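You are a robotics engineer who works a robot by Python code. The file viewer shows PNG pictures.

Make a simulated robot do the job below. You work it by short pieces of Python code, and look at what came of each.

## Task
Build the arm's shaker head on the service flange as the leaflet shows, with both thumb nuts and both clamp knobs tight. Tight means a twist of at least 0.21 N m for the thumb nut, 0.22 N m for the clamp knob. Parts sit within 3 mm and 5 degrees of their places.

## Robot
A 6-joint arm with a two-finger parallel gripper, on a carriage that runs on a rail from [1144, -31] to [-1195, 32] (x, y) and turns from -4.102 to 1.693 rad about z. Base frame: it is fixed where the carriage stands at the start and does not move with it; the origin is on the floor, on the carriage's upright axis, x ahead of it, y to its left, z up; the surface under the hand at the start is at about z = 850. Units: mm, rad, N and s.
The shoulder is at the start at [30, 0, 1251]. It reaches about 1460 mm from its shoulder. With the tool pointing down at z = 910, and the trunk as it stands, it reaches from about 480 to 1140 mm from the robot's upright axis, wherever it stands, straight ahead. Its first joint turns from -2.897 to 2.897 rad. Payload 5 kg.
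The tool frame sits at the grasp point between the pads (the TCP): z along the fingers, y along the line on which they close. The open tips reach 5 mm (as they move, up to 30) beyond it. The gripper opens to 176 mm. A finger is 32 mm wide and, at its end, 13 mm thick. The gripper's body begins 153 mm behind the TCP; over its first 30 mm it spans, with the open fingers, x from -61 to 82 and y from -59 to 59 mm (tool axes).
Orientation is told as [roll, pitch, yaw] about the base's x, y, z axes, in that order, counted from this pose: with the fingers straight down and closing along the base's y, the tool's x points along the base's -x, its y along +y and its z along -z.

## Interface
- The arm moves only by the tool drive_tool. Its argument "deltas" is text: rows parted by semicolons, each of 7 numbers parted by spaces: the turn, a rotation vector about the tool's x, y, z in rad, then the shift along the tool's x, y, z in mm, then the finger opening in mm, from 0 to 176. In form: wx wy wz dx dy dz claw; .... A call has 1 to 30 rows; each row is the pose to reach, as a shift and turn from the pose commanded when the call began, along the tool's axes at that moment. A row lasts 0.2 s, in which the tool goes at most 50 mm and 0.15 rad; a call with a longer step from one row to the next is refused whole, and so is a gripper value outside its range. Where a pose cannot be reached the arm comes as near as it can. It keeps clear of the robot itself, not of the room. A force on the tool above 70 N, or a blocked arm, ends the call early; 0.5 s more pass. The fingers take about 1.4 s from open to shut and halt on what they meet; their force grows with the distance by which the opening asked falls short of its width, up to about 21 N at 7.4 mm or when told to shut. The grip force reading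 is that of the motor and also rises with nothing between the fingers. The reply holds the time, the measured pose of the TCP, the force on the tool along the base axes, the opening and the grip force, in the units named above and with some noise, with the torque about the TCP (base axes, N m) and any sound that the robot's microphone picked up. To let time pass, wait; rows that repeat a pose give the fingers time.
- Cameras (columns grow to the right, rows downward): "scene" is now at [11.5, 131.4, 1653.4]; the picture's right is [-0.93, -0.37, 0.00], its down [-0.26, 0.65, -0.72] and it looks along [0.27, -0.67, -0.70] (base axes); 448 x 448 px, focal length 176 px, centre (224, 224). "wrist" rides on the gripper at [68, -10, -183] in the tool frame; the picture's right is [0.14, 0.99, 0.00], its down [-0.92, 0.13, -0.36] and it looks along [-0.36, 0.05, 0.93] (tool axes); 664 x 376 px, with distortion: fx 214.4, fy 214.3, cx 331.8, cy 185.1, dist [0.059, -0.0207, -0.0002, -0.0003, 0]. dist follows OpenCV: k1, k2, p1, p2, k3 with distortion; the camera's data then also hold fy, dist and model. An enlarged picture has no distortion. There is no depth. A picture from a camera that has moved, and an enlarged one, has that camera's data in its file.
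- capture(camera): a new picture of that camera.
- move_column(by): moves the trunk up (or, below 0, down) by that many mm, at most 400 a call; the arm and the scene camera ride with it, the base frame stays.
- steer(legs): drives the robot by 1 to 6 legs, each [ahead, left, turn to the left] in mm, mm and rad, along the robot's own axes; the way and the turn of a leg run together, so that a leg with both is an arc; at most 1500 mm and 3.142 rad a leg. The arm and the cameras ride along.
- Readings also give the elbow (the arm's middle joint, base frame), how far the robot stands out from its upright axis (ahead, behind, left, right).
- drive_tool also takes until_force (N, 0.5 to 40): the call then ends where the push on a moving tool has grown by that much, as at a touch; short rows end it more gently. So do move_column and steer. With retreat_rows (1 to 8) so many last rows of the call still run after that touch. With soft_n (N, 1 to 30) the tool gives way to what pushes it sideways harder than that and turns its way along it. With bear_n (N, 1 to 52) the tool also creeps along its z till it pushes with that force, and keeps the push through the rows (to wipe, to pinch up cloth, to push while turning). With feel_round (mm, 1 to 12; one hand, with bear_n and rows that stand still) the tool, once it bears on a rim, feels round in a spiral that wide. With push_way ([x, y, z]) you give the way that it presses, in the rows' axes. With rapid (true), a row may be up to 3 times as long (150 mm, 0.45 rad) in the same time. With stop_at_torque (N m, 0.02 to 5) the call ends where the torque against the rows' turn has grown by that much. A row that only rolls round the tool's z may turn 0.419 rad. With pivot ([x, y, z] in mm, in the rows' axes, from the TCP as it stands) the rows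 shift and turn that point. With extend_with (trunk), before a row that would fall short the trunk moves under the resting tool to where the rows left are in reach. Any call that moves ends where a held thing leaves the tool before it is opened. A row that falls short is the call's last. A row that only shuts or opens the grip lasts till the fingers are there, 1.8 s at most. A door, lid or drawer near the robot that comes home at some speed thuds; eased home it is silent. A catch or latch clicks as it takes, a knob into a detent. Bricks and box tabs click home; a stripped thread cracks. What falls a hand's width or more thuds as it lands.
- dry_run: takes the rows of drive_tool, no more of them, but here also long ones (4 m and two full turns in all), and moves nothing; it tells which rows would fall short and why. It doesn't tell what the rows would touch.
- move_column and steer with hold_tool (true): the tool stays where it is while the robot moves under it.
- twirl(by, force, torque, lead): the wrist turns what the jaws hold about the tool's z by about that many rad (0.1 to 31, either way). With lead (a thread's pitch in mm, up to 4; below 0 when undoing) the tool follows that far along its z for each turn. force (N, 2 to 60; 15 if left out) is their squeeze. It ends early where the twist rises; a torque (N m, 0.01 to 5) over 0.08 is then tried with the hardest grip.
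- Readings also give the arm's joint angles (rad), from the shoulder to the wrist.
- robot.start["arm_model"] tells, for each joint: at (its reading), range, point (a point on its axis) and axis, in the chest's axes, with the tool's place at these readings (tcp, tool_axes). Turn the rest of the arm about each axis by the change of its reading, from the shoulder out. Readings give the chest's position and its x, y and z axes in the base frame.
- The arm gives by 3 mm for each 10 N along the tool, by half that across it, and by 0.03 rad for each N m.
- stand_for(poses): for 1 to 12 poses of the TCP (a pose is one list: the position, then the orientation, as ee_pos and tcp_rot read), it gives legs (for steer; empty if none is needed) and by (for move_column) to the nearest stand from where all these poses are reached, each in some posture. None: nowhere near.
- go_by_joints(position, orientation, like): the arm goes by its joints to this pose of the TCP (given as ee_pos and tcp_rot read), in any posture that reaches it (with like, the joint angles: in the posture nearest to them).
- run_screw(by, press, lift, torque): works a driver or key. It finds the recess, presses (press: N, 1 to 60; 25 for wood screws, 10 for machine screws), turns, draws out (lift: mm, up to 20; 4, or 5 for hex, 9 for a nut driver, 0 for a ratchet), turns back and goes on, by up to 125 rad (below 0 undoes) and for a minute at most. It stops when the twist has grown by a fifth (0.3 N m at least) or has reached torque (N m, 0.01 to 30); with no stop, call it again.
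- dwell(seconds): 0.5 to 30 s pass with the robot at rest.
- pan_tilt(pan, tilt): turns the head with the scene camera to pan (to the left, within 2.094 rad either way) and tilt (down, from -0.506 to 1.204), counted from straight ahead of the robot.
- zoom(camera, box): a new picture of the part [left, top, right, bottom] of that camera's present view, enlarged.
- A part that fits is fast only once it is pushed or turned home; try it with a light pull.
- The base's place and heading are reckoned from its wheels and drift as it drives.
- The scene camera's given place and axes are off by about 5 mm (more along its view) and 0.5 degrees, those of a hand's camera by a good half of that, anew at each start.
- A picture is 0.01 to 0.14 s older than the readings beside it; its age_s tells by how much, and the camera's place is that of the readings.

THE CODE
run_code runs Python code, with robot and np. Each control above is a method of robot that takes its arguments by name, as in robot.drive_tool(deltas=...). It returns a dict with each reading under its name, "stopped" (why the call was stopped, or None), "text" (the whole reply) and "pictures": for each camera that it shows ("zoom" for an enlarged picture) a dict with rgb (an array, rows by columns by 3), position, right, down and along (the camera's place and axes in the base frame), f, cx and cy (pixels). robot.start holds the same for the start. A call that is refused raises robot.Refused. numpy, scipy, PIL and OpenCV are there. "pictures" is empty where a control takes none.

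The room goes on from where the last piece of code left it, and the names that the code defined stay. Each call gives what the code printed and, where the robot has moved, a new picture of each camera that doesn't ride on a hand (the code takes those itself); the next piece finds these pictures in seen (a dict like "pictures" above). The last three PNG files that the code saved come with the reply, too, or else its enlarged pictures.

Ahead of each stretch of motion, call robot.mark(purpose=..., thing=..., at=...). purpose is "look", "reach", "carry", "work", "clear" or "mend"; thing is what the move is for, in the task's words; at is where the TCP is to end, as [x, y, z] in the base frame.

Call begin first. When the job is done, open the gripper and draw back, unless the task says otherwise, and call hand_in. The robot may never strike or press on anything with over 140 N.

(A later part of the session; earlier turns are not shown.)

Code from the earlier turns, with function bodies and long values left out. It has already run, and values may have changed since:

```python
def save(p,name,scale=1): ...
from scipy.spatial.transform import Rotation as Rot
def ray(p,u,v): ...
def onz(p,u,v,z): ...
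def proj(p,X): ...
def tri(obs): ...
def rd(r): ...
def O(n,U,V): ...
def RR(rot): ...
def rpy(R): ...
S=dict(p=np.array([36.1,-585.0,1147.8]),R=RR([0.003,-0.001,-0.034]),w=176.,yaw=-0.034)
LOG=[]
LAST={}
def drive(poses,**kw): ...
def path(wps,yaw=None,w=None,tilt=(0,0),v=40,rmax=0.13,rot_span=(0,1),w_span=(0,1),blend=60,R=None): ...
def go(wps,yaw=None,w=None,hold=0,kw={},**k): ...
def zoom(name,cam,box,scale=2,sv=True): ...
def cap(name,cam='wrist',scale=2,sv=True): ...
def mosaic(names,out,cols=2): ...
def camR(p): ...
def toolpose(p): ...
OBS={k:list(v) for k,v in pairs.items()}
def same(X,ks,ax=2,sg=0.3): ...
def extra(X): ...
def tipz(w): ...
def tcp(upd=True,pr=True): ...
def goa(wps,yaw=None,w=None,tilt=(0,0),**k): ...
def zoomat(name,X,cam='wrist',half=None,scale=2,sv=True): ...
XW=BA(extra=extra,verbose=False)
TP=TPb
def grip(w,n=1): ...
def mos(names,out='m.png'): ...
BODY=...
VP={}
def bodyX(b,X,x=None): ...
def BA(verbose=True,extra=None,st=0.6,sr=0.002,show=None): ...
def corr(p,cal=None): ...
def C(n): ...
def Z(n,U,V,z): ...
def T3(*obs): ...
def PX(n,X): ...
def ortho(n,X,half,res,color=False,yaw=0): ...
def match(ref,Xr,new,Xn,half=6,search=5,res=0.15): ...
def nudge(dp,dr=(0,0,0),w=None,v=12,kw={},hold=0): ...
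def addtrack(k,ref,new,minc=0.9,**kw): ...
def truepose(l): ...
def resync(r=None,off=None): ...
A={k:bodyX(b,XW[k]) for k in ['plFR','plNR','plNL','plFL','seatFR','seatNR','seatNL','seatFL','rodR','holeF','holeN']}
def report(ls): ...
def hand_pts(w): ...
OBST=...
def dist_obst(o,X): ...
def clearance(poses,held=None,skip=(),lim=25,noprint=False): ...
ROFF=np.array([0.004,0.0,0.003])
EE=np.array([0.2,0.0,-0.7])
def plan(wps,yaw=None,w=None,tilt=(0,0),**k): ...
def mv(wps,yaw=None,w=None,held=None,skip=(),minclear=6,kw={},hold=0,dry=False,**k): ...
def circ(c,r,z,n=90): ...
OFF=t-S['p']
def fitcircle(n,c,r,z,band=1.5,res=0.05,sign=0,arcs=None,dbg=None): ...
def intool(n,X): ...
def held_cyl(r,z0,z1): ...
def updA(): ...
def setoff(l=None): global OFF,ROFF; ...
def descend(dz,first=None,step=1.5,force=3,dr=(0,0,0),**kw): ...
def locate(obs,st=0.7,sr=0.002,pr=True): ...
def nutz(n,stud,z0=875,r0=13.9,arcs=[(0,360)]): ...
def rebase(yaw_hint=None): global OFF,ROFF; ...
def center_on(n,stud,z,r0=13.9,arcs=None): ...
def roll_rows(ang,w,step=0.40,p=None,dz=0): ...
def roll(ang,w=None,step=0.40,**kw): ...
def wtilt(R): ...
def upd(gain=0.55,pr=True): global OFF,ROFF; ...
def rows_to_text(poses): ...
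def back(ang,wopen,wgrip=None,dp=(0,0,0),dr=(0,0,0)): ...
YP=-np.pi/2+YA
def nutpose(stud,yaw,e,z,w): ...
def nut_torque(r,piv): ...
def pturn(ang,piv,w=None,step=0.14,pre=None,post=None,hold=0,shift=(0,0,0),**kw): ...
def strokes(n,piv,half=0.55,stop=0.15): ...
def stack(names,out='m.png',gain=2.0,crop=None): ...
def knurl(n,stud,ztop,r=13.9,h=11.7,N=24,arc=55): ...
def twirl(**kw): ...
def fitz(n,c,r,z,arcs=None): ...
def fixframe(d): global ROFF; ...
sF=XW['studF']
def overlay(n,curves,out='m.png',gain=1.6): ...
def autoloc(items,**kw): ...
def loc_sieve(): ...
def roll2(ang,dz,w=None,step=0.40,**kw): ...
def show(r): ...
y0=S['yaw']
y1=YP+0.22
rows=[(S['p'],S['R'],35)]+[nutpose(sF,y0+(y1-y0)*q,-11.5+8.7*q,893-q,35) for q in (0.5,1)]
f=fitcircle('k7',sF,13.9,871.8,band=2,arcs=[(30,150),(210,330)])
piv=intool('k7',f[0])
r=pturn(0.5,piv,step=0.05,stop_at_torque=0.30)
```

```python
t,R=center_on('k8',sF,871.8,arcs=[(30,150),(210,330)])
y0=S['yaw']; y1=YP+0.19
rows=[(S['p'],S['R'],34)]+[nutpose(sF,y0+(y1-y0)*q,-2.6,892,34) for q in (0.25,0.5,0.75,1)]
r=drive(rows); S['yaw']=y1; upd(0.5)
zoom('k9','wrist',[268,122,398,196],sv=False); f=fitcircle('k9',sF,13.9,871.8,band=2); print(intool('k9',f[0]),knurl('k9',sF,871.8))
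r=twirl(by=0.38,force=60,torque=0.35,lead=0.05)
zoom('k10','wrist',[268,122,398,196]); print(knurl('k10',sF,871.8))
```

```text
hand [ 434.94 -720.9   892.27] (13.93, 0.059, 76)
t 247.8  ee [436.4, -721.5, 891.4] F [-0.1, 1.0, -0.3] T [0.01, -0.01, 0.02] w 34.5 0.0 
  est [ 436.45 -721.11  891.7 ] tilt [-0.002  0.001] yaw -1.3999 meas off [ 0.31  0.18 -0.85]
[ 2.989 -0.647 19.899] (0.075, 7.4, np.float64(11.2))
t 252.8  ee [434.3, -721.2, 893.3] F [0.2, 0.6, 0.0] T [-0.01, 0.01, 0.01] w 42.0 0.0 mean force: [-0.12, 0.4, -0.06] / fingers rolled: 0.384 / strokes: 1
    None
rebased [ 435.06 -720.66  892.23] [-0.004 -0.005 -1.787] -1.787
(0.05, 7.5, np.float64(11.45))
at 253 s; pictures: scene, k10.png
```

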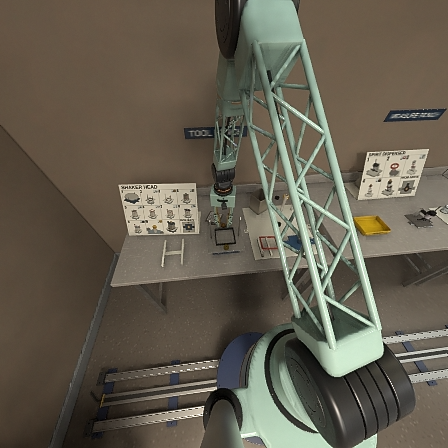

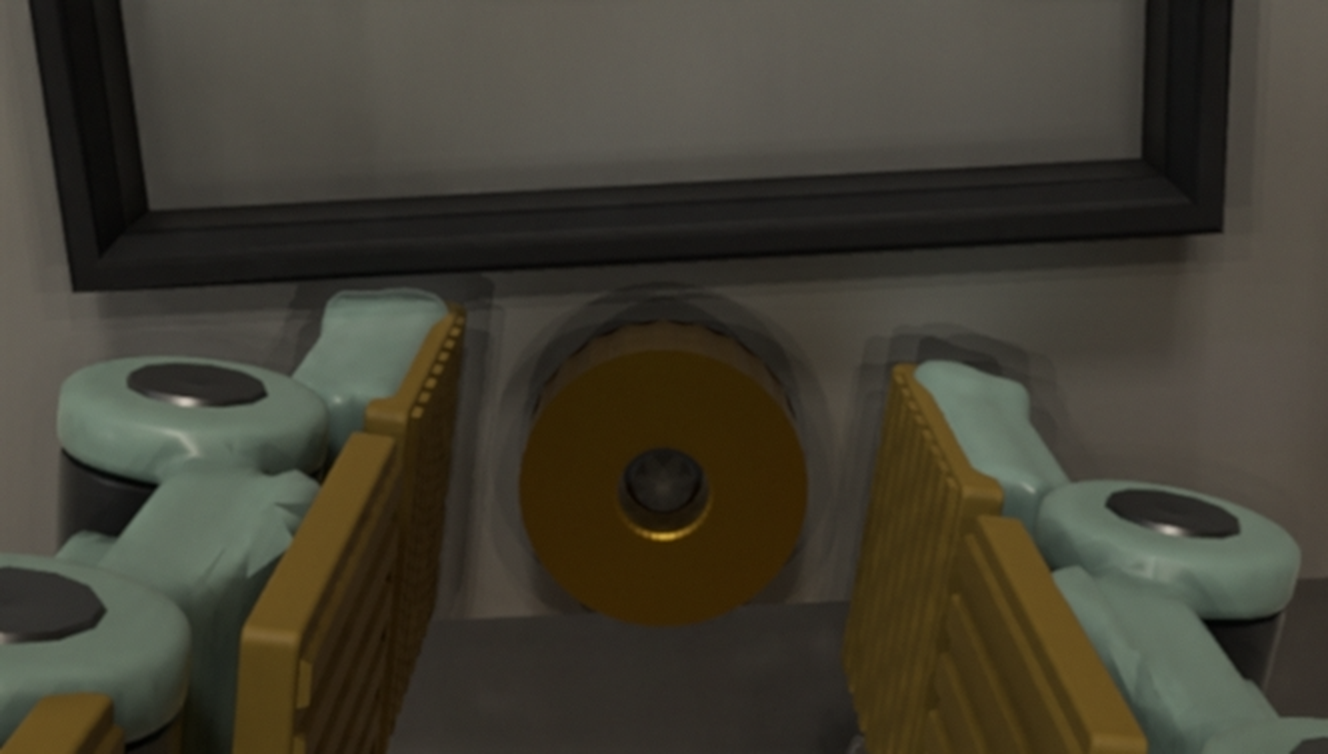

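```python
t,R=center_on('k10',sF,871.8)
y0=S['yaw']; y1=YP+0.10
rows=[nutpose(sF,y0+(y1-y0)*q,-2.6,892,35) for q in (0.34,0.67,1)]; rows.append((rows[-1][0],rows[-1][1],0))
r=drive(rows); S['yaw']=y1; upd(0.5)
zoom('k11','wrist',[268,122,398,196],sv=False); f=fitcircle('k11',sF,13.9,871.8,band=2,arcs=[(30,150),(210,330)]); piv=intool('k11',f[0]); print(piv,knurl('k11',sF,871.8))
r=pturn(0.38,piv,step=0.05,stop_at_torque=0.27); print(r['stopped']); upd(0.5)
zoom('k12','wrist',[268,122,398,196]); print(knurl('k12',sF,871.8))
```

```text
hand [ 435.32 -721.08  892.23] (13.93, 0.051, 117)
t 254.3  ee [435.0, -720.7, 892.8] F [1.2, 0.5, 0.9] T [-0.02, 0.0, -0.03] w 28.0 20.3 
  est [ 435.77 -720.96  892.06] tilt [ 0.002 -0.001] yaw -1.496 meas off [-0.04  0.12  0.12]
[ 2.6   -0.056 20.266] (0.049, 7.5, np.float64(11.2))
t 255.8 stopped in row 6: the torque grew by the amount asked; the c ee [434.5, -720.8, 892.7] F [-0.3, 0.1, -0.2] T [-0.03, -0.01, -0.01] w 27.0 20.8 
   turned 0.188 yaw-YP -0.088 twist on nut axis -0.011
stopped in row 6: the torque grew by the amount asked; the commanded pose is now the measured one
  est [ 435.19 -720.68  892.14] tilt [ 0.002 -0.   ] yaw -1.6846 meas off [-0.06  0.4   0.22]
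(0.053, 7.5, np.float64(11.2))
at 256 s; pictures: scene, k12.png
```

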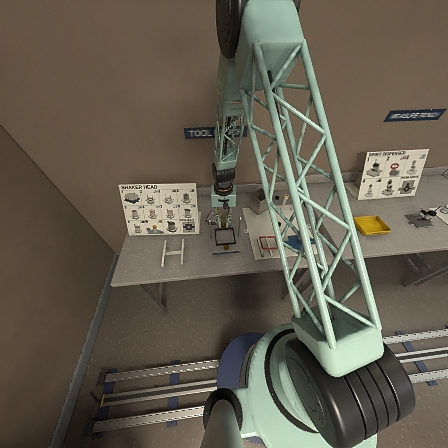

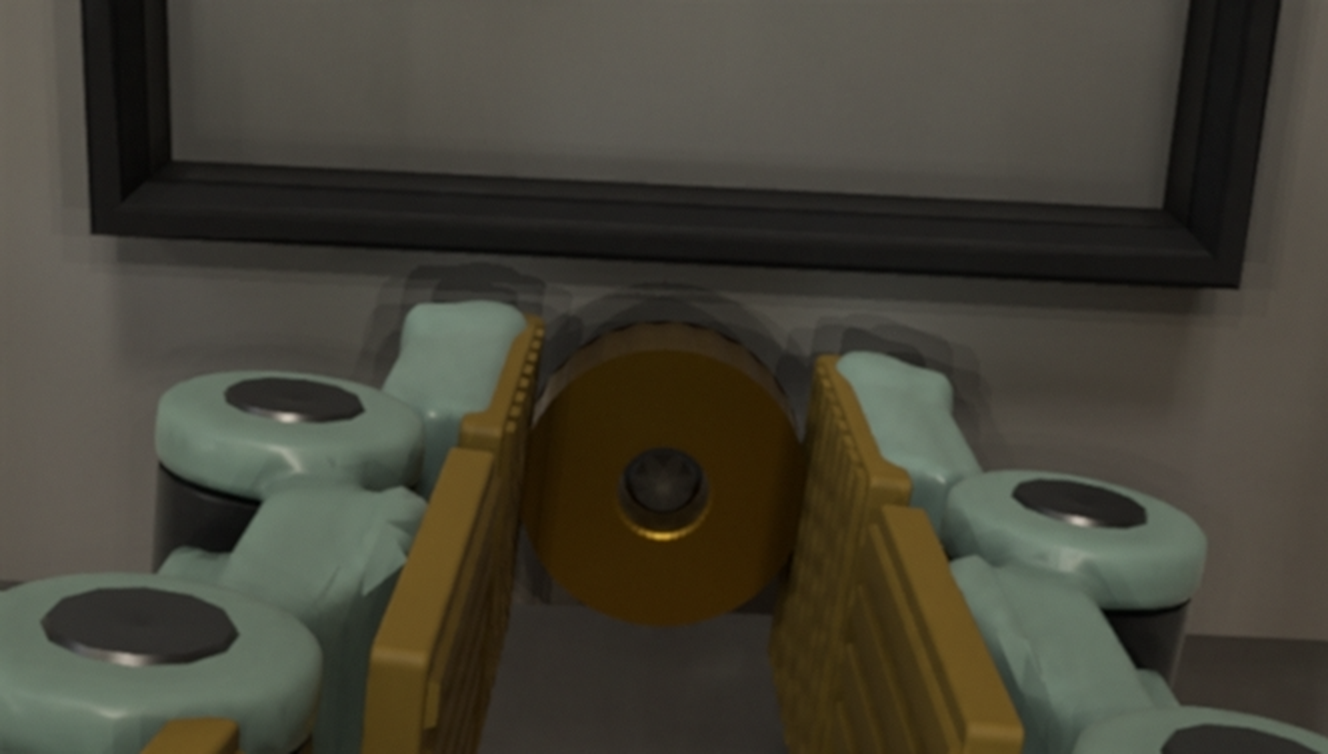

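```python
t,R=center_on('k12',sF,871.8,arcs=[(30,150),(210,330)])
a,b=Z('k12',172,160,855.4),Z('k12',1165,208,855.4); print('seat inner',a,b,np.linalg.norm(a-b))
a,b=Z('k12',91,233,869.2),Z('k12',1241,288,869.2); print('seat outer',a,b,np.linalg.norm(a-b),np.arctan2(*(b-a)[1::-1]))
for nm,ob in dict(t4=[('w9c',788,577),('s1d',336,290)],t3=[('w9c',385,56),('s1d',510,194)],t1=[('w9c',432,727),('s1d',165,154)],t2=[('w9c',2,292),('s1d',337,69)]).items(): print(nm,T3(*ob))
for z in (931,934):
    e=[Z('w9c',U,V,z) for U,V in [(436,80),(775,545),(760,598),(470,718),(405,710),(25,333),(25,262),(360,63)]]
    print(z,[round(float(np.arctan2(*(e[i+1]-e[i])[1::-1])),3) for i in (0,2,4,6)])
    def dl(p,a,b): u=(b-a)[:2]/np.linalg.norm((b-a)[:2]); return abs(np.cross(u,(p-a)[:2]))
    print('  widths',dl((e[4]+e[5])/2,e[0],e[1]),dl((e[6]+e[7])/2,e[2],e[3]),np.mean(e,0))
```

```text
hand [ 435.46 -721.29  892.14] (13.91, 0.062, 79)
seat inner [ 386.715 -690.65   855.4  ] [ 485.05  -693.281  855.4  ] 98.36962195212296
seat outer [ 381.692 -695.353  869.2  ] [ 489.739 -698.256  869.2  ] 108.0861814892005 -0.026860998435573057
t4 (array([ 191.   , -825.524,  930.306]), [0.29, 0.29])
t3 (array([ 111.807, -870.036,  930.014]), [0.96, 0.96])
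t1 (array([ 234.53 , -908.59 ,  928.462]), [0.74, 0.74])
t2 (array([ 154.204, -955.02 ,  925.4  ]), [0.0, 0.0])
931 [0.487, -1.089, -2.645, 2.063]
  widths 92.89481666760258 92.78377189958988 [ 171.653 -885.523  931.   ]
934 [0.487, -1.089, -2.645, 2.063]
  widths 90.85991292004279 90.75130063882199 [ 170.716 -881.783  934.   ]
at 256 s; pictures: none, as the robot has not moved
```

```python
def upd(gain=0.55,pr=True,D=None):
    global OFF,ROFF
    p=robot.capture(camera='wrist')['pictures']['wrist']; t,R=toolpose(p); TP[len(LOG)-1]=(t,R)
    m=(t+np.array(LAST['ee_pos'])+EE)/2-S['p']
    if D is not None:
        e=m-OFF; L2=D@D; dl=np.cross(D,e)/(L2+350**2); fixframe(dl); gain=max(gain,min(0.85,0.55+np.sqrt(L2)/1500)); LOG[-1]['R']=S['R'].copy()
    mr=(Rot.from_matrix(R@S['R'].T).as_rotvec()*2+Rot.from_matrix(RR(LAST['tcp_rot'])@S['R'].T).as_rotvec())/3
    OFF=OFF+gain*(m-OFF); ROFF=ROFF+max(gain,0.7)*(mr-ROFF)
    te=S['p']+OFF; Re=Rot.from_rotvec(ROFF).as_matrix()@S['R']
    VP[len(LOG)-1]=np.r_[Rot.from_matrix(Re@R.T).as_rotvec(),te-t]
    if pr: print('  est',te.round(2),'tilt',wtilt(Re).round(4),'yaw',round(S['yaw']+ROFF[2],4),'meas off',m.round(2))
    return te,Re
def mv(wps,yaw=None,w=None,held=None,skip=(),minclear=6,kw={},hold=0,dry=False,pre=[],**k):
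    p0=S['p'].copy(); keep=dict(S)
    if pre: S.update(p=pre[-1][0],R=pre[-1][1],w=pre[-1][2])
    poses,y1=plan(wps,yaw,w,**k); S.update(keep); poses=list(pre)+poses+[poses[-1]]*hold
    c=clearance(poses,held,skip)
    if dry: return poses
    assert c>=minclear,('clearance',c); assert len(poses)<=30,len(poses)
    r=drive(poses,**kw); S['yaw']=y1
    if r['stopped']: print(r['stopped']); rebase()
    else: upd(D=S['p']-p0)
    return r
OBST['nut2']=('c',435.7,-718.6,14,872); OBST['tube']=('b',172.2,-887.5,47.3,47.3,0.49,930)
robot.mark(purpose='clear',thing='second thumb nut',at=[435,-721,915])
r=drive([(S['p'],S['R'],37)]+[(S['p']+[0,0,dz],S['R'],37) for dz in (4,14)])
robot.mark(purpose='reach',thing='square tube',at=[172,-887,927])
r=mv([[435,-735,975],[300,-830,1000],[172.2,-887.5,985]],yaw=0.49,w=122,v=35,rot_span=(0.1,1),w_span=(0.35,0.95),skip=('seat','nut2','plate'))
cap('w35'); zoom('w35a','wrist',[245,90,425,230])
```

```text
t 257.1  ee [434.9, -721.7, 906.0] F [-0.5, 0.0, -1.0] T [0.03, -0.01, -0.02] w 36.2 0.1 
  rows 22 clear {}
t 262.0  ee [171.0, -887.2, 985.0] F [-0.3, -0.3, 0.1] T [-0.04, 0.02, 0.0] w 122.5 0.0 
  est [ 171.69 -887.94  983.96] tilt [ 0.002 -0.001] yaw 0.4894 meas off [-0.38 -1.05 -1.22]
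at 262 s; pictures: scene, w35.png, w35a.png
```

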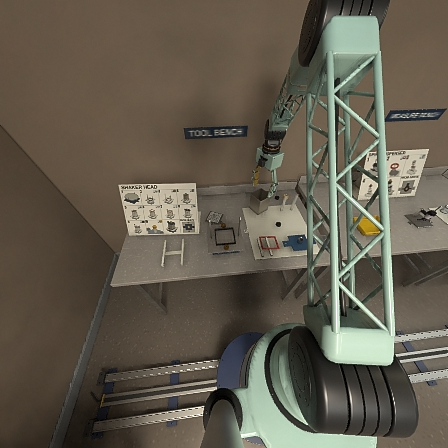

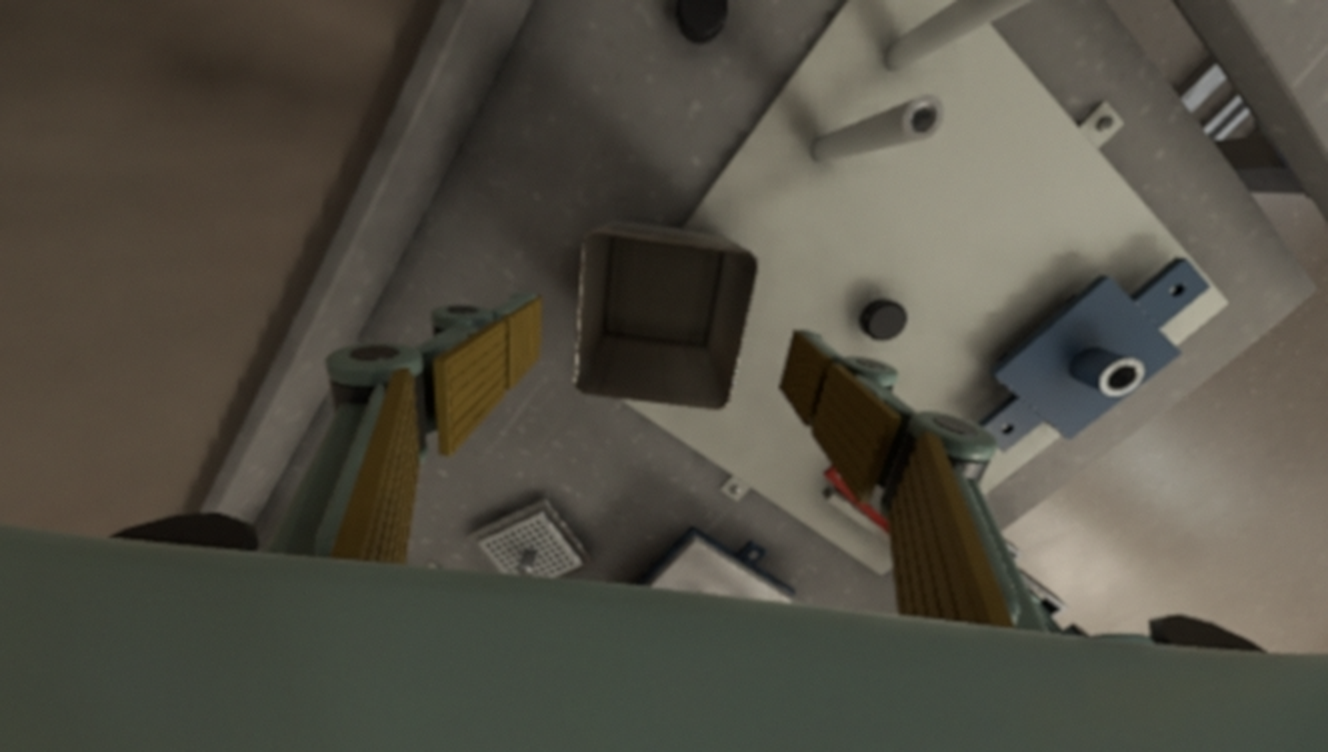

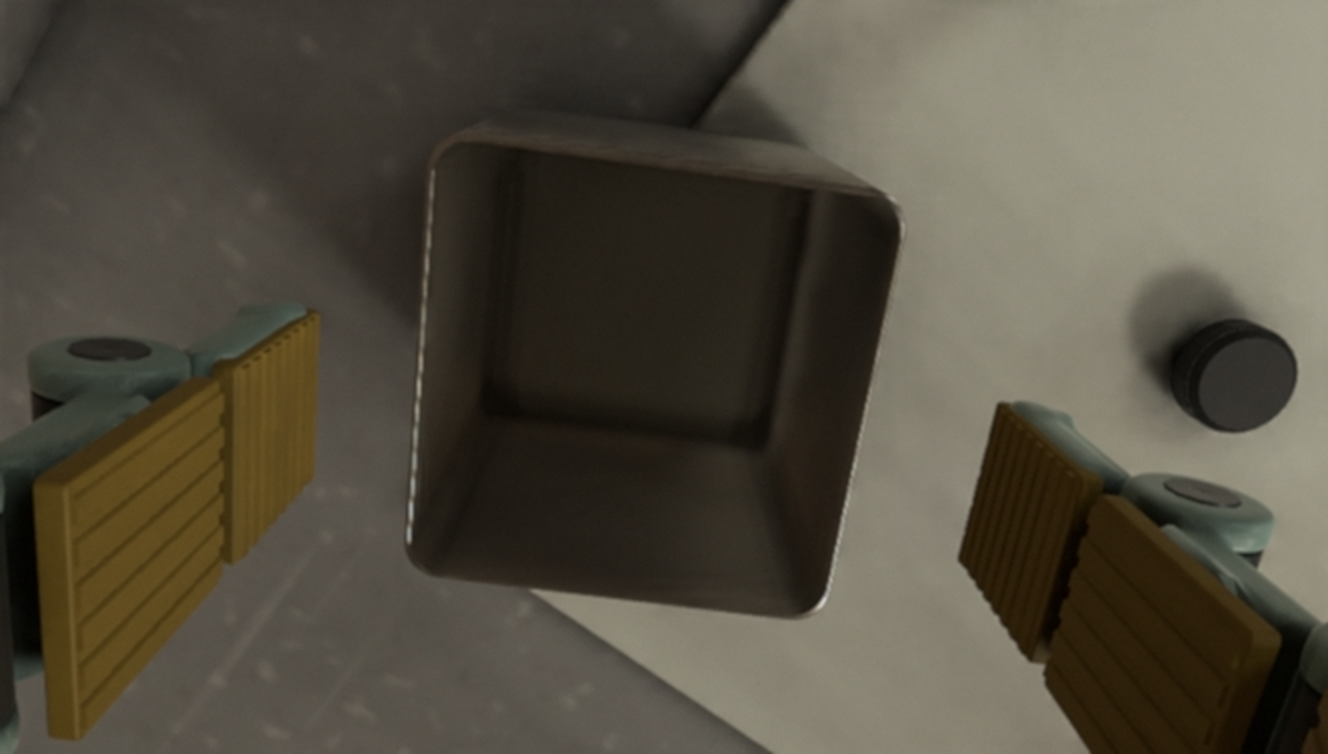

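```python
def square(n,pts,z):
    e=[Z(n,U,V,z) for U,V in pts]; ang=[np.arctan2(*(e[i+1]-e[i])[1::-1]) for i in (0,2,4,6)]
    a=np.angle(np.mean(np.exp(4j*np.array(ang))))/4; u=np.array([np.cos(a),np.sin(a)]); v=np.array([-u[1],u[0]])
    us=[];vs=[]
    for i,an in zip((0,2,4,6),ang):
        m=(e[i]+e[i+1])[:2]/2
        (vs if abs(np.cos(an-a))>0.7 else us).append(m@(v if abs(np.cos(an-a))>0.7 else u))
    c=np.mean(us)*u+np.mean(vs)*v
    return np.r_[c,z],round(float(a),4),round(float(abs(us[0]-us[1])),2),round(float(abs(vs[0]-vs[1])),2),np.round((np.array(ang)-a+np.pi/4)%(np.pi/2)-np.pi/4,3)
pts=[(429,200),(406,530),(903,250),(830,590),(480,137),(860,188),(450,578),(790,617)]
for z in (927,930): print(square('w35a',pts,z))
for z in (927,930): print(square('w9c',[(436,80),(775,545),(760,598),(470,718),(405,710),(25,333),(25,262),(360,63)],z))
zoom('w35b','wrist',[385,25,495,87]); zoom('w35c','wrist',[385,128,495,190]); zoom('w35d','wrist',[480,120,630,230]); zoom('w35e','wrist',[500,30,610,92],sv=False)
```

```text
(array([ 173.531, -888.375,  927.   ]), 0.4919, 95.57, 95.95, array([-0.007, -0.004,  0.004,  0.006]))
(array([ 172.84 , -888.866,  930.   ]), 0.4919, 94.37, 94.75, array([-0.007, -0.004,  0.004,  0.006]))
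(array([ 173.147, -890.826,  927.   ]), 0.4891, 95.5, 95.61, array([-0.002, -0.008,  0.007,  0.003]))
(array([ 172.206, -887.079,  930.   ]), 0.4891, 93.46, 93.58, array([-0.002, -0.008,  0.007,  0.003]))
at 262 s; pictures: w35b.png, w35c.png, w35d.png
```

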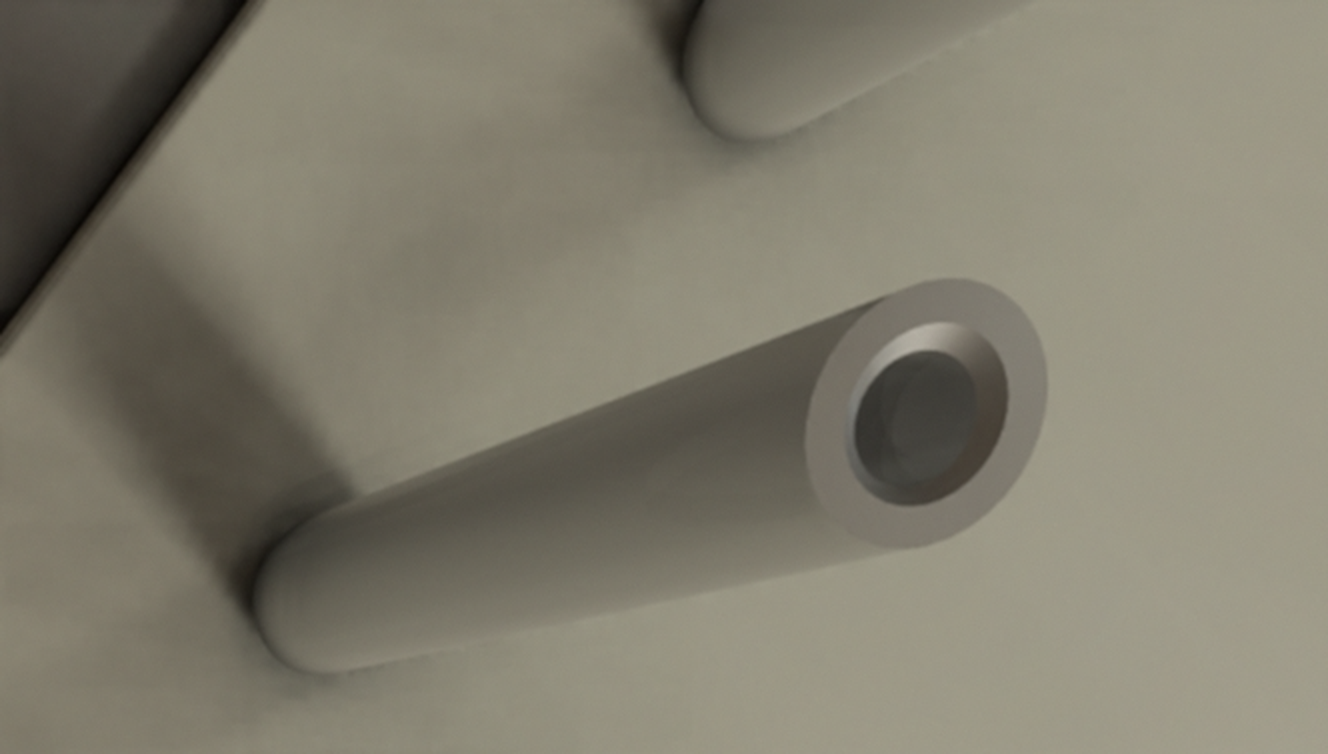

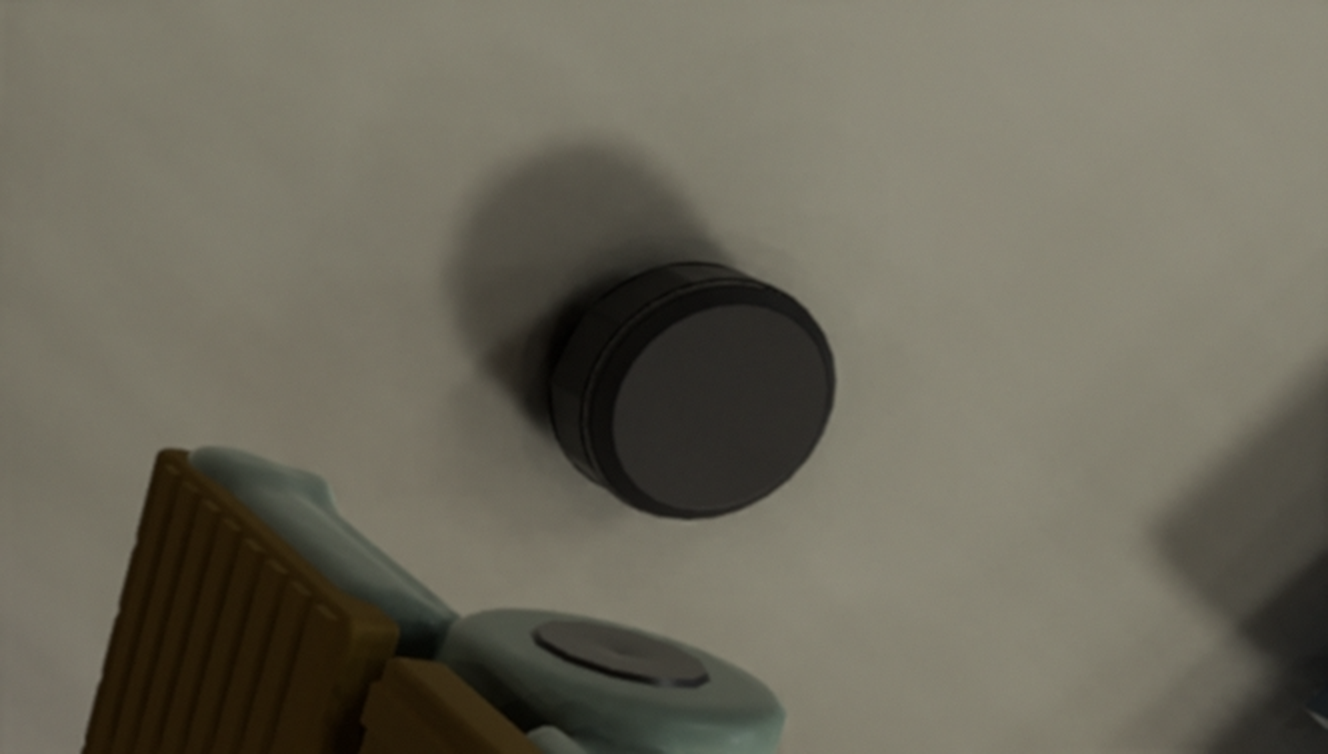

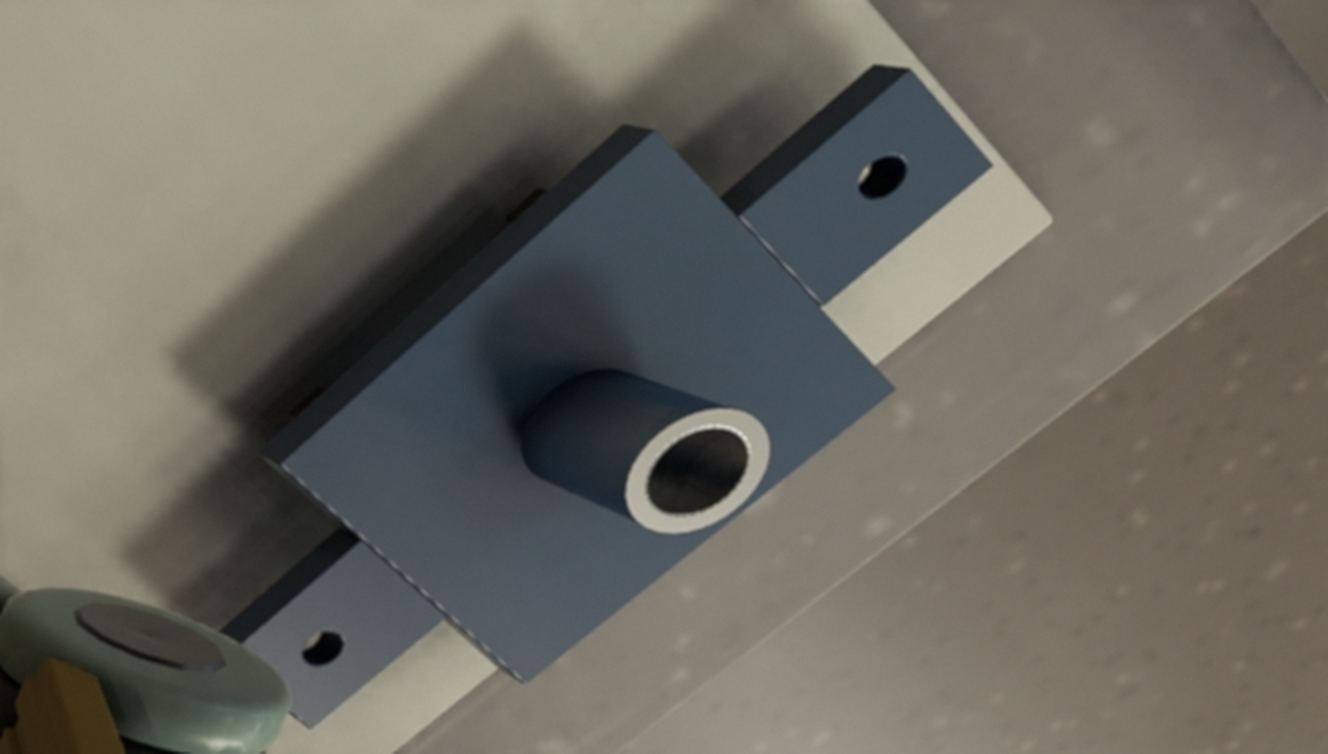

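```python
OBS['spA'].append(('w35b',927,414)); OBS['lidh1'].append(('w35d',883,176)); OBS['lidh2'].append(('w35d',323,648)); OBS['spout'].append(('w35d',698,470))
OBS['knobA']=[('w35c',720,409),('s1d',632,663),('s9a',683,715),('s10a',919,606)]
OBST['tube']=('b',173.2,-888.6,47.5,47.5,0.491,928.3)
r=mv([[173.2,-888.6,960],[173.2,-888.6,925]],yaw=0.491,w=114,v=22,skip=('tube',))
r=grip(82); upd(0.3)
zoom('w36a','wrist',[245,70,435,260])
```

```text
rows 4 clear {}
t 263.4  ee [173.5, -889.2, 925.0] F [-0.9, -0.5, -0.2] T [0.09, 0.01, 0.02] w 118.7 0.1 
  est [ 173.4  -889.08  924.74] tilt [0.    0.001] yaw 0.489 meas off [ 0.13 -1.73 -1.34]
t 264.0  ee [172.3, -888.8, 925.8] F [-0.1, 1.3, 0.4] T [0.02, -0.05, -0.01] w 95.8 20.1 mean force: [-0.35, 0.67, 0.36]
  est [ 173.32 -888.99  924.86] tilt [0.001 0.001] yaw 0.4891 meas off [-0.31 -1.1  -0.74]
at 264 s; pictures: scene, w36a.png
```

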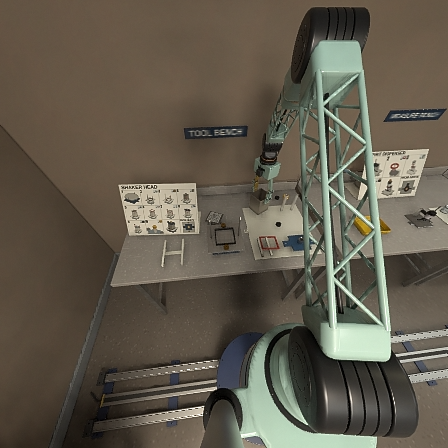

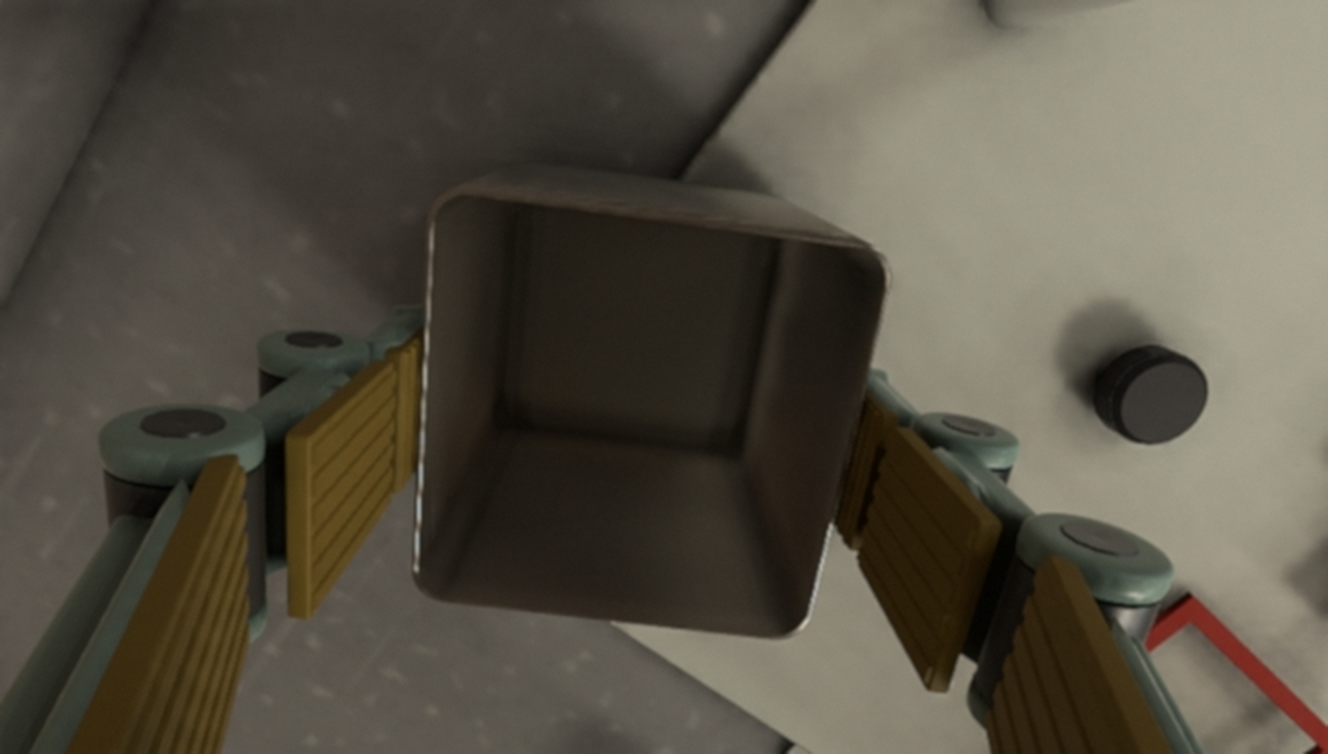

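```python
pts=[(428,240),(414,560),(886,300),(811,605),(480,192),(850,240),(450,600),(770,637)]
for z in (926,928): q=square('w36a',pts,z); print(q,intool('w36a',q[0]))
q=square('w36a',pts,927); TH=intool('w36a',q[0]); t,R=truepose(len(LOG)-1); print(TH,q[1]-rpy(R)[2], 'height',927-803.3)
OBST.pop('tube')
SC=np.array([437.15,-642.75]); YA=-0.0265
def held_box(hx,hy,z0,z1,n=5):
    return np.array([(x,y,z) for z in np.linspace(z0,z1,4) for x in np.linspace(-hx,hx,n) for y in np.linspace(-hy,hy,n) if abs(x)==hx or abs(y)==hy or z==z1])
H=927-803.3
robot.mark(purpose='carry',thing='square tube',at=[437,-643,977])
tgt=np.r_[SC,869.3+8+H]-RR([0,0,YA])@TH; print(tgt)
r=mv([[173,-888,1020],[430,-830,1025],[tgt[0],tgt[1],1020],tgt],yaw=YA,held=held_box(48,48,-2,H-2),skip=('board','bench'),rot_span=(0.12,0.55),v=32,blend=45,minclear=5)
cap('w37'); zoom('w37a','wrist',[255,70,425,166]); zoom('s37a','scene',[196,205,256,265],3)
```

```text
(array([ 173.192, -888.926,  926.   ]), 0.4926, 95.78, 96.04, array([ 0.001, -0.005,  0.007, -0.003])) [ 0.078  0.12  -1.137]
(array([ 172.607, -889.362,  928.   ]), 0.4926, 94.72, 94.97, array([ 0.001, -0.005,  0.007, -0.003])) [ 0.801  0.011 -3.137]
[ 0.439  0.066 -2.137] 0.00353485730407882 height 123.70000000000005
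[ 437.588 -642.827  998.863]
  rows 20 clear {'rodR': (24.3, 16), 'rodL': (23.2, 19), 'seat': (7.6, 19), 'plate': (21.5, 19), 'nut1': (15.9, 19), 'nut2': (14.4, 19)}
t 268.5  ee [438.3, -642.7, 1000.2] F [-0.2, 0.2, -6.6] T [-0.02, -0.02, 0.0] w 95.8 20.5 
  est [ 438.28 -642.53 1000.1 ] tilt [ 0.    -0.003] yaw -0.0225 meas off [ 0.77 -0.93  0.52]
at 268 s; pictures: scene, w37.png, w37a.png, s37a.png
```

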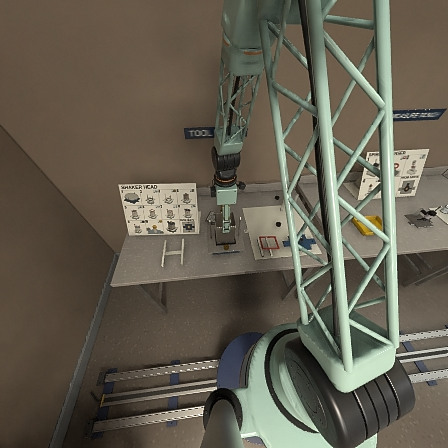

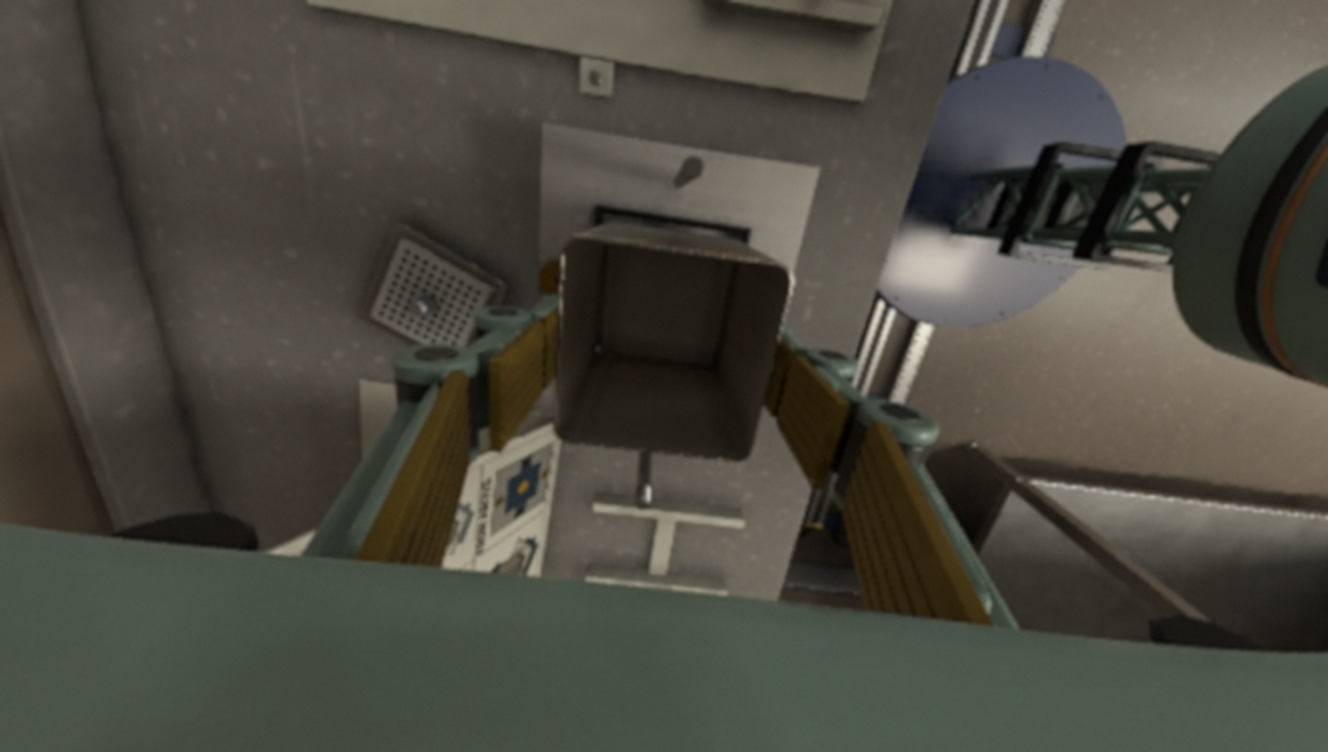

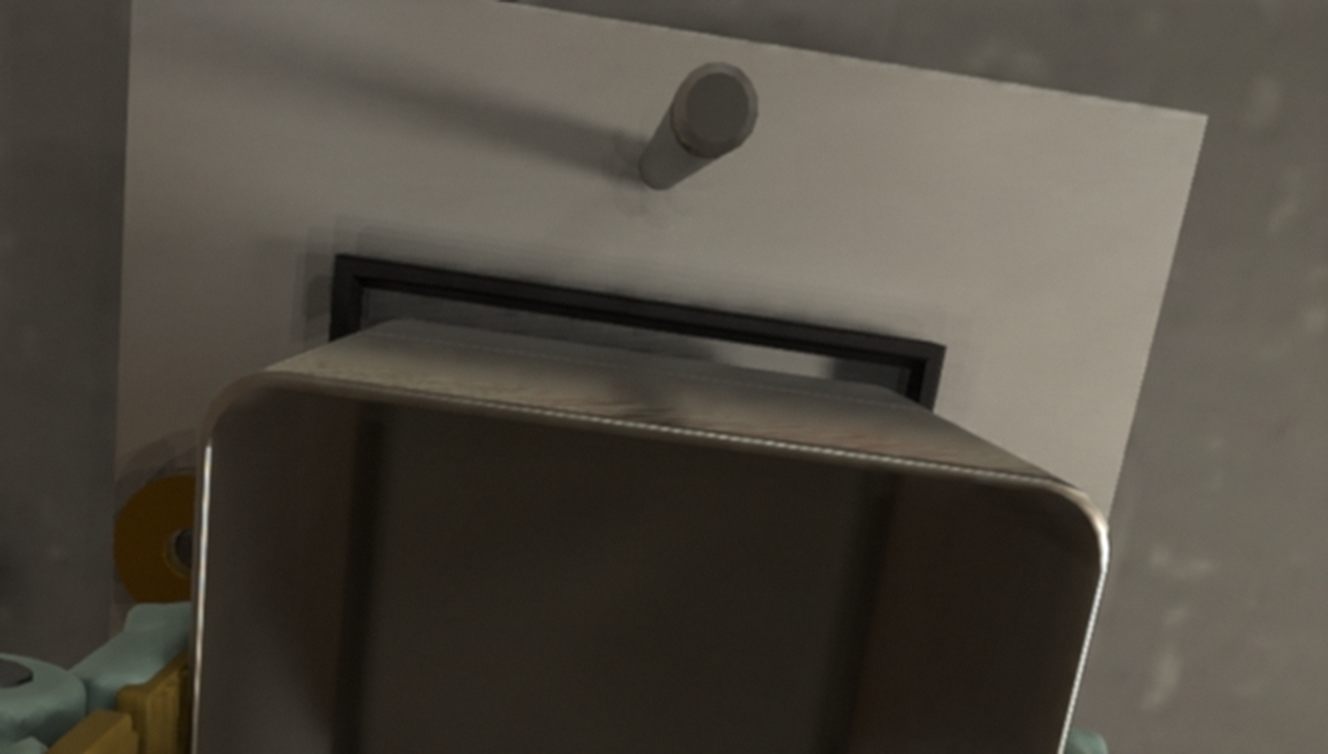

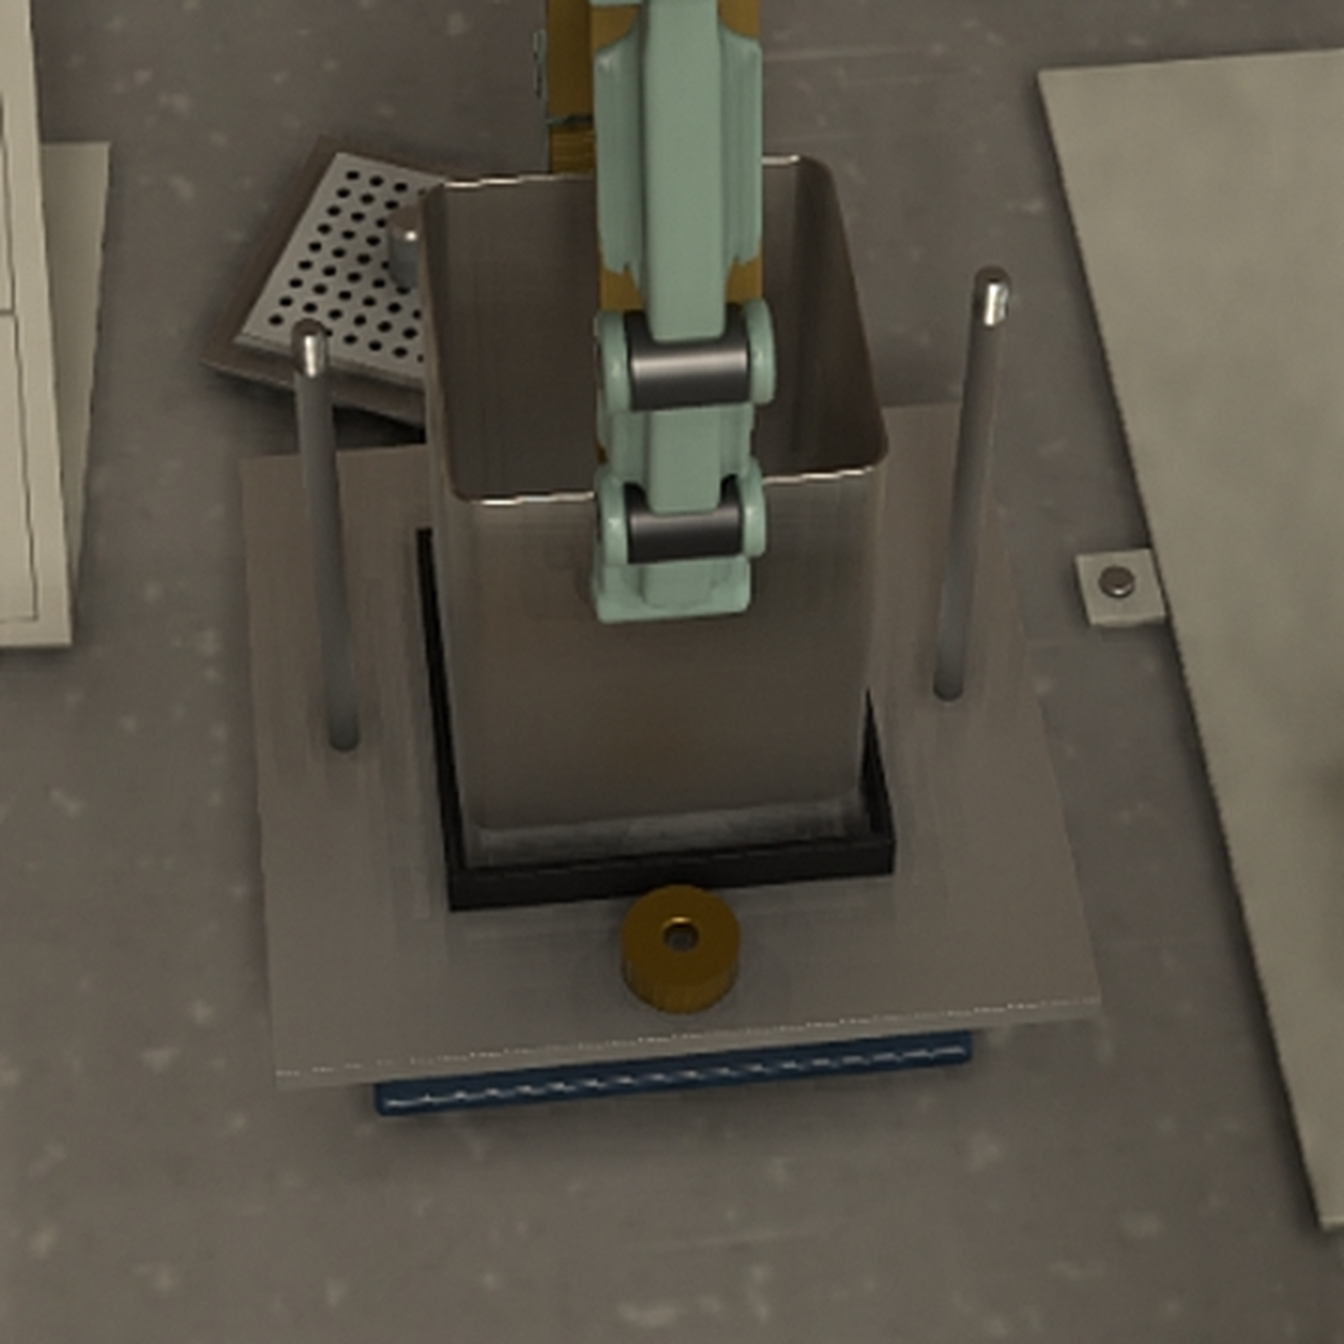

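```python
zoomat('w37d',XW['screwL'],sv=False); zoomat('w37e',XW['board2'],sv=False); zoomat('w37f',XW['svk'],sv=False)
for k,ref,new in [('screwL','w5d','w37d'),('board2','w5e','w37e'),('svh1','w5f','w37f'),('svh4','w5f','w37f'),('svh2','w5f','w37f')]: print(k,addtrack(k,ref,new,half=4))
BODY['pl37']=dict(c=BODY['pl8']['c'],x=BODY['pl8']['x'].copy(),level=True,obs=[('seatFR','w37a',337,255),('seatNR','w37a',946,347),('plNR','w37a',1208,115),('rodR','w37a',718,105),
 ('seatFL','s28a',384,877),('seatFR','s28a',952,830),('plFL','s28a',146,779),('plNL','s37a',276,1075),('plNR','s37a',1102,999),('rodL','s37a',308,328),('rodR','s37a',991,276),('seatFR','w34a',191,154),('seatFL','w34a',1195,291)])
XW['nut2']=np.r_[sF[:2],871.8]; f=fitcircle('w34a',sF,13.9,871.8,arcs=[(40,140),(200,340)]); OBS['nut2']=[('w34a',*PX('w34a',f[0])[0])]
_extra=extra
def extra(X): return _extra(X)+list((X['nut2']-X['studF']-[0,0,4.1])/0.15)
BA(extra=extra,verbose=False,show=['knobA','spA','spB','lidh1','lidh2','spout','studF'])
def updA():
    b=BODY['pl37']
    for k in ['plFR','plNR','plNL','plFL','seatFR','seatNR','seatNL','seatFL','rodR','rodL','holeF','holeN']: A[k]=bodyX(b,XW[k])
updA(); print(BODY['pl37']['x']-BODY['pl8']['x']); setoff(); t,R=truepose(len(LOG)-1); print(t,wtilt(R),rpy(R)[2])
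SC=np.mean([A[k] for k in ['seatFR','seatNR','seatNL','seatFL']],0); print(SC,A['rodL'],A['rodR']); d=A['rodL']-A['rodR']; print('yaw',np.arctan2(d[1],d[0]))
bot=t+R@(TH+[0,0,H]); print('bottom centre',bot,bot-SC)
a,b=Z('w37a',410,318,bot[2]),Z('w37a',880,387,bot[2]); print(a,b,'edge x at centre',np.interp(SC[1],[a[1],b[1]],[a[0],b[0]])+47.9,'yaw',np.arctan2(*(b-a)[1::-1])-np.pi/2)
print(Z('s37a',500,828,bot[2]),Z('s37a',830,802,bot[2]))
```

```text
screwL (array([-0.801, -0.94 ,  0.   ]), 0.9583926796913147)
board2 (array([-0.623, -1.02 ,  0.   ]), 0.9938706755638123)
svh1 (array([-1.164, -0.897,  0.   ]), 0.997225284576416)
svh4 (array([-1.279, -0.964,  0.   ]), 0.9926649928092957)
svh2 (array([-1.059, -1.065,  0.   ]), 0.9966309666633606)
wrist [-1.484  0.169  2.141] [-0.646  1.547  2.379] scene [3.109 3.617 2.345] [  2.658   2.57  -10.912] 
fing [  15.726    0.089   30.936   59.815 -225.092 -166.108] {51.5: np.float64(29.6), 136: np.float64(18.7), 176: np.float64(4.9)} cost 94.9 247
 view 8 [ 0.5 -2.   0.1] [ 0.63  0.33 -0.69]
 view 9 [2.8 3.  0.1] [-0.4  -0.22 -0.11]
 view 12 [ 0.1 -2.3  0.8] [-0.92  0.58 -0.52]
 view 43 [-0.1  0.5 -3.1] [ 0.48 -0.75 -0.03]
 view 46 [ 1.  -0.6 -0.2] [ 0.23  0.89 -0.07]
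 view 69 [-0.1  0.2 -0. ] [-0.34 -1.55  0.46]
 view 77 [ 2.7 -0.1  0.7] [-0.05  0.36  0.61]
 view 80 [ 1.1 -0.5 -0.9] [ 0.41  0.48 -0.71]
spB [ -48.22 -849.29  935.97] [0.5 0.6 1.1]
spA [  22.12 -851.25  935.95] [0.4 0.5 1.1]
lidh1 [ -56.33 -569.29  827.39] [0.5 0.6 1. ]
lidh2 [  95.28 -573.09  827.41] [0.4 0.4 1. ]
spout [  19.36 -570.79  855.17] [0.5 0.6 1.1]
studF [ 435.7  -718.45  867.62] [0.3 0.3 1. ]
knobA [  87.87 -725.17  823.3 ] [0.4 0.4 1. ]
[('spout', 'w26c', array([-4.7,  1. ])), ('plFL', 's1b', array([ 4.3, -1.2])), ('f-1-1t136', 'w2b', array([ 0.4, -3.8]))]
[ 0.     0.    -0.002 -0.159 -0.379  0.023]
[ 438.825 -641.721 1000.634] [ 0.002 -0.004] -0.021112192354449496
[ 436.976 -642.435  869.148] [ 512.766 -644.43  1009.032] [ 360.79  -640.566 1008.527]
yaw -0.025423571476353518
bottom centre [ 438.875 -641.458  879.07 ] [1.898 0.977 9.922]
[ 390.215 -680.44   879.07 ] [ 392.233 -599.239  879.07 ] edge x at centre 439.05995757508526 yaw -0.024846615637046154
[ 478.706 -596.69   879.07 ] [ 399.728 -593.899  879.07 ]
at 268 s; pictures: 381_zoom.png, 383_zoom.png, 385_zoom.png
```

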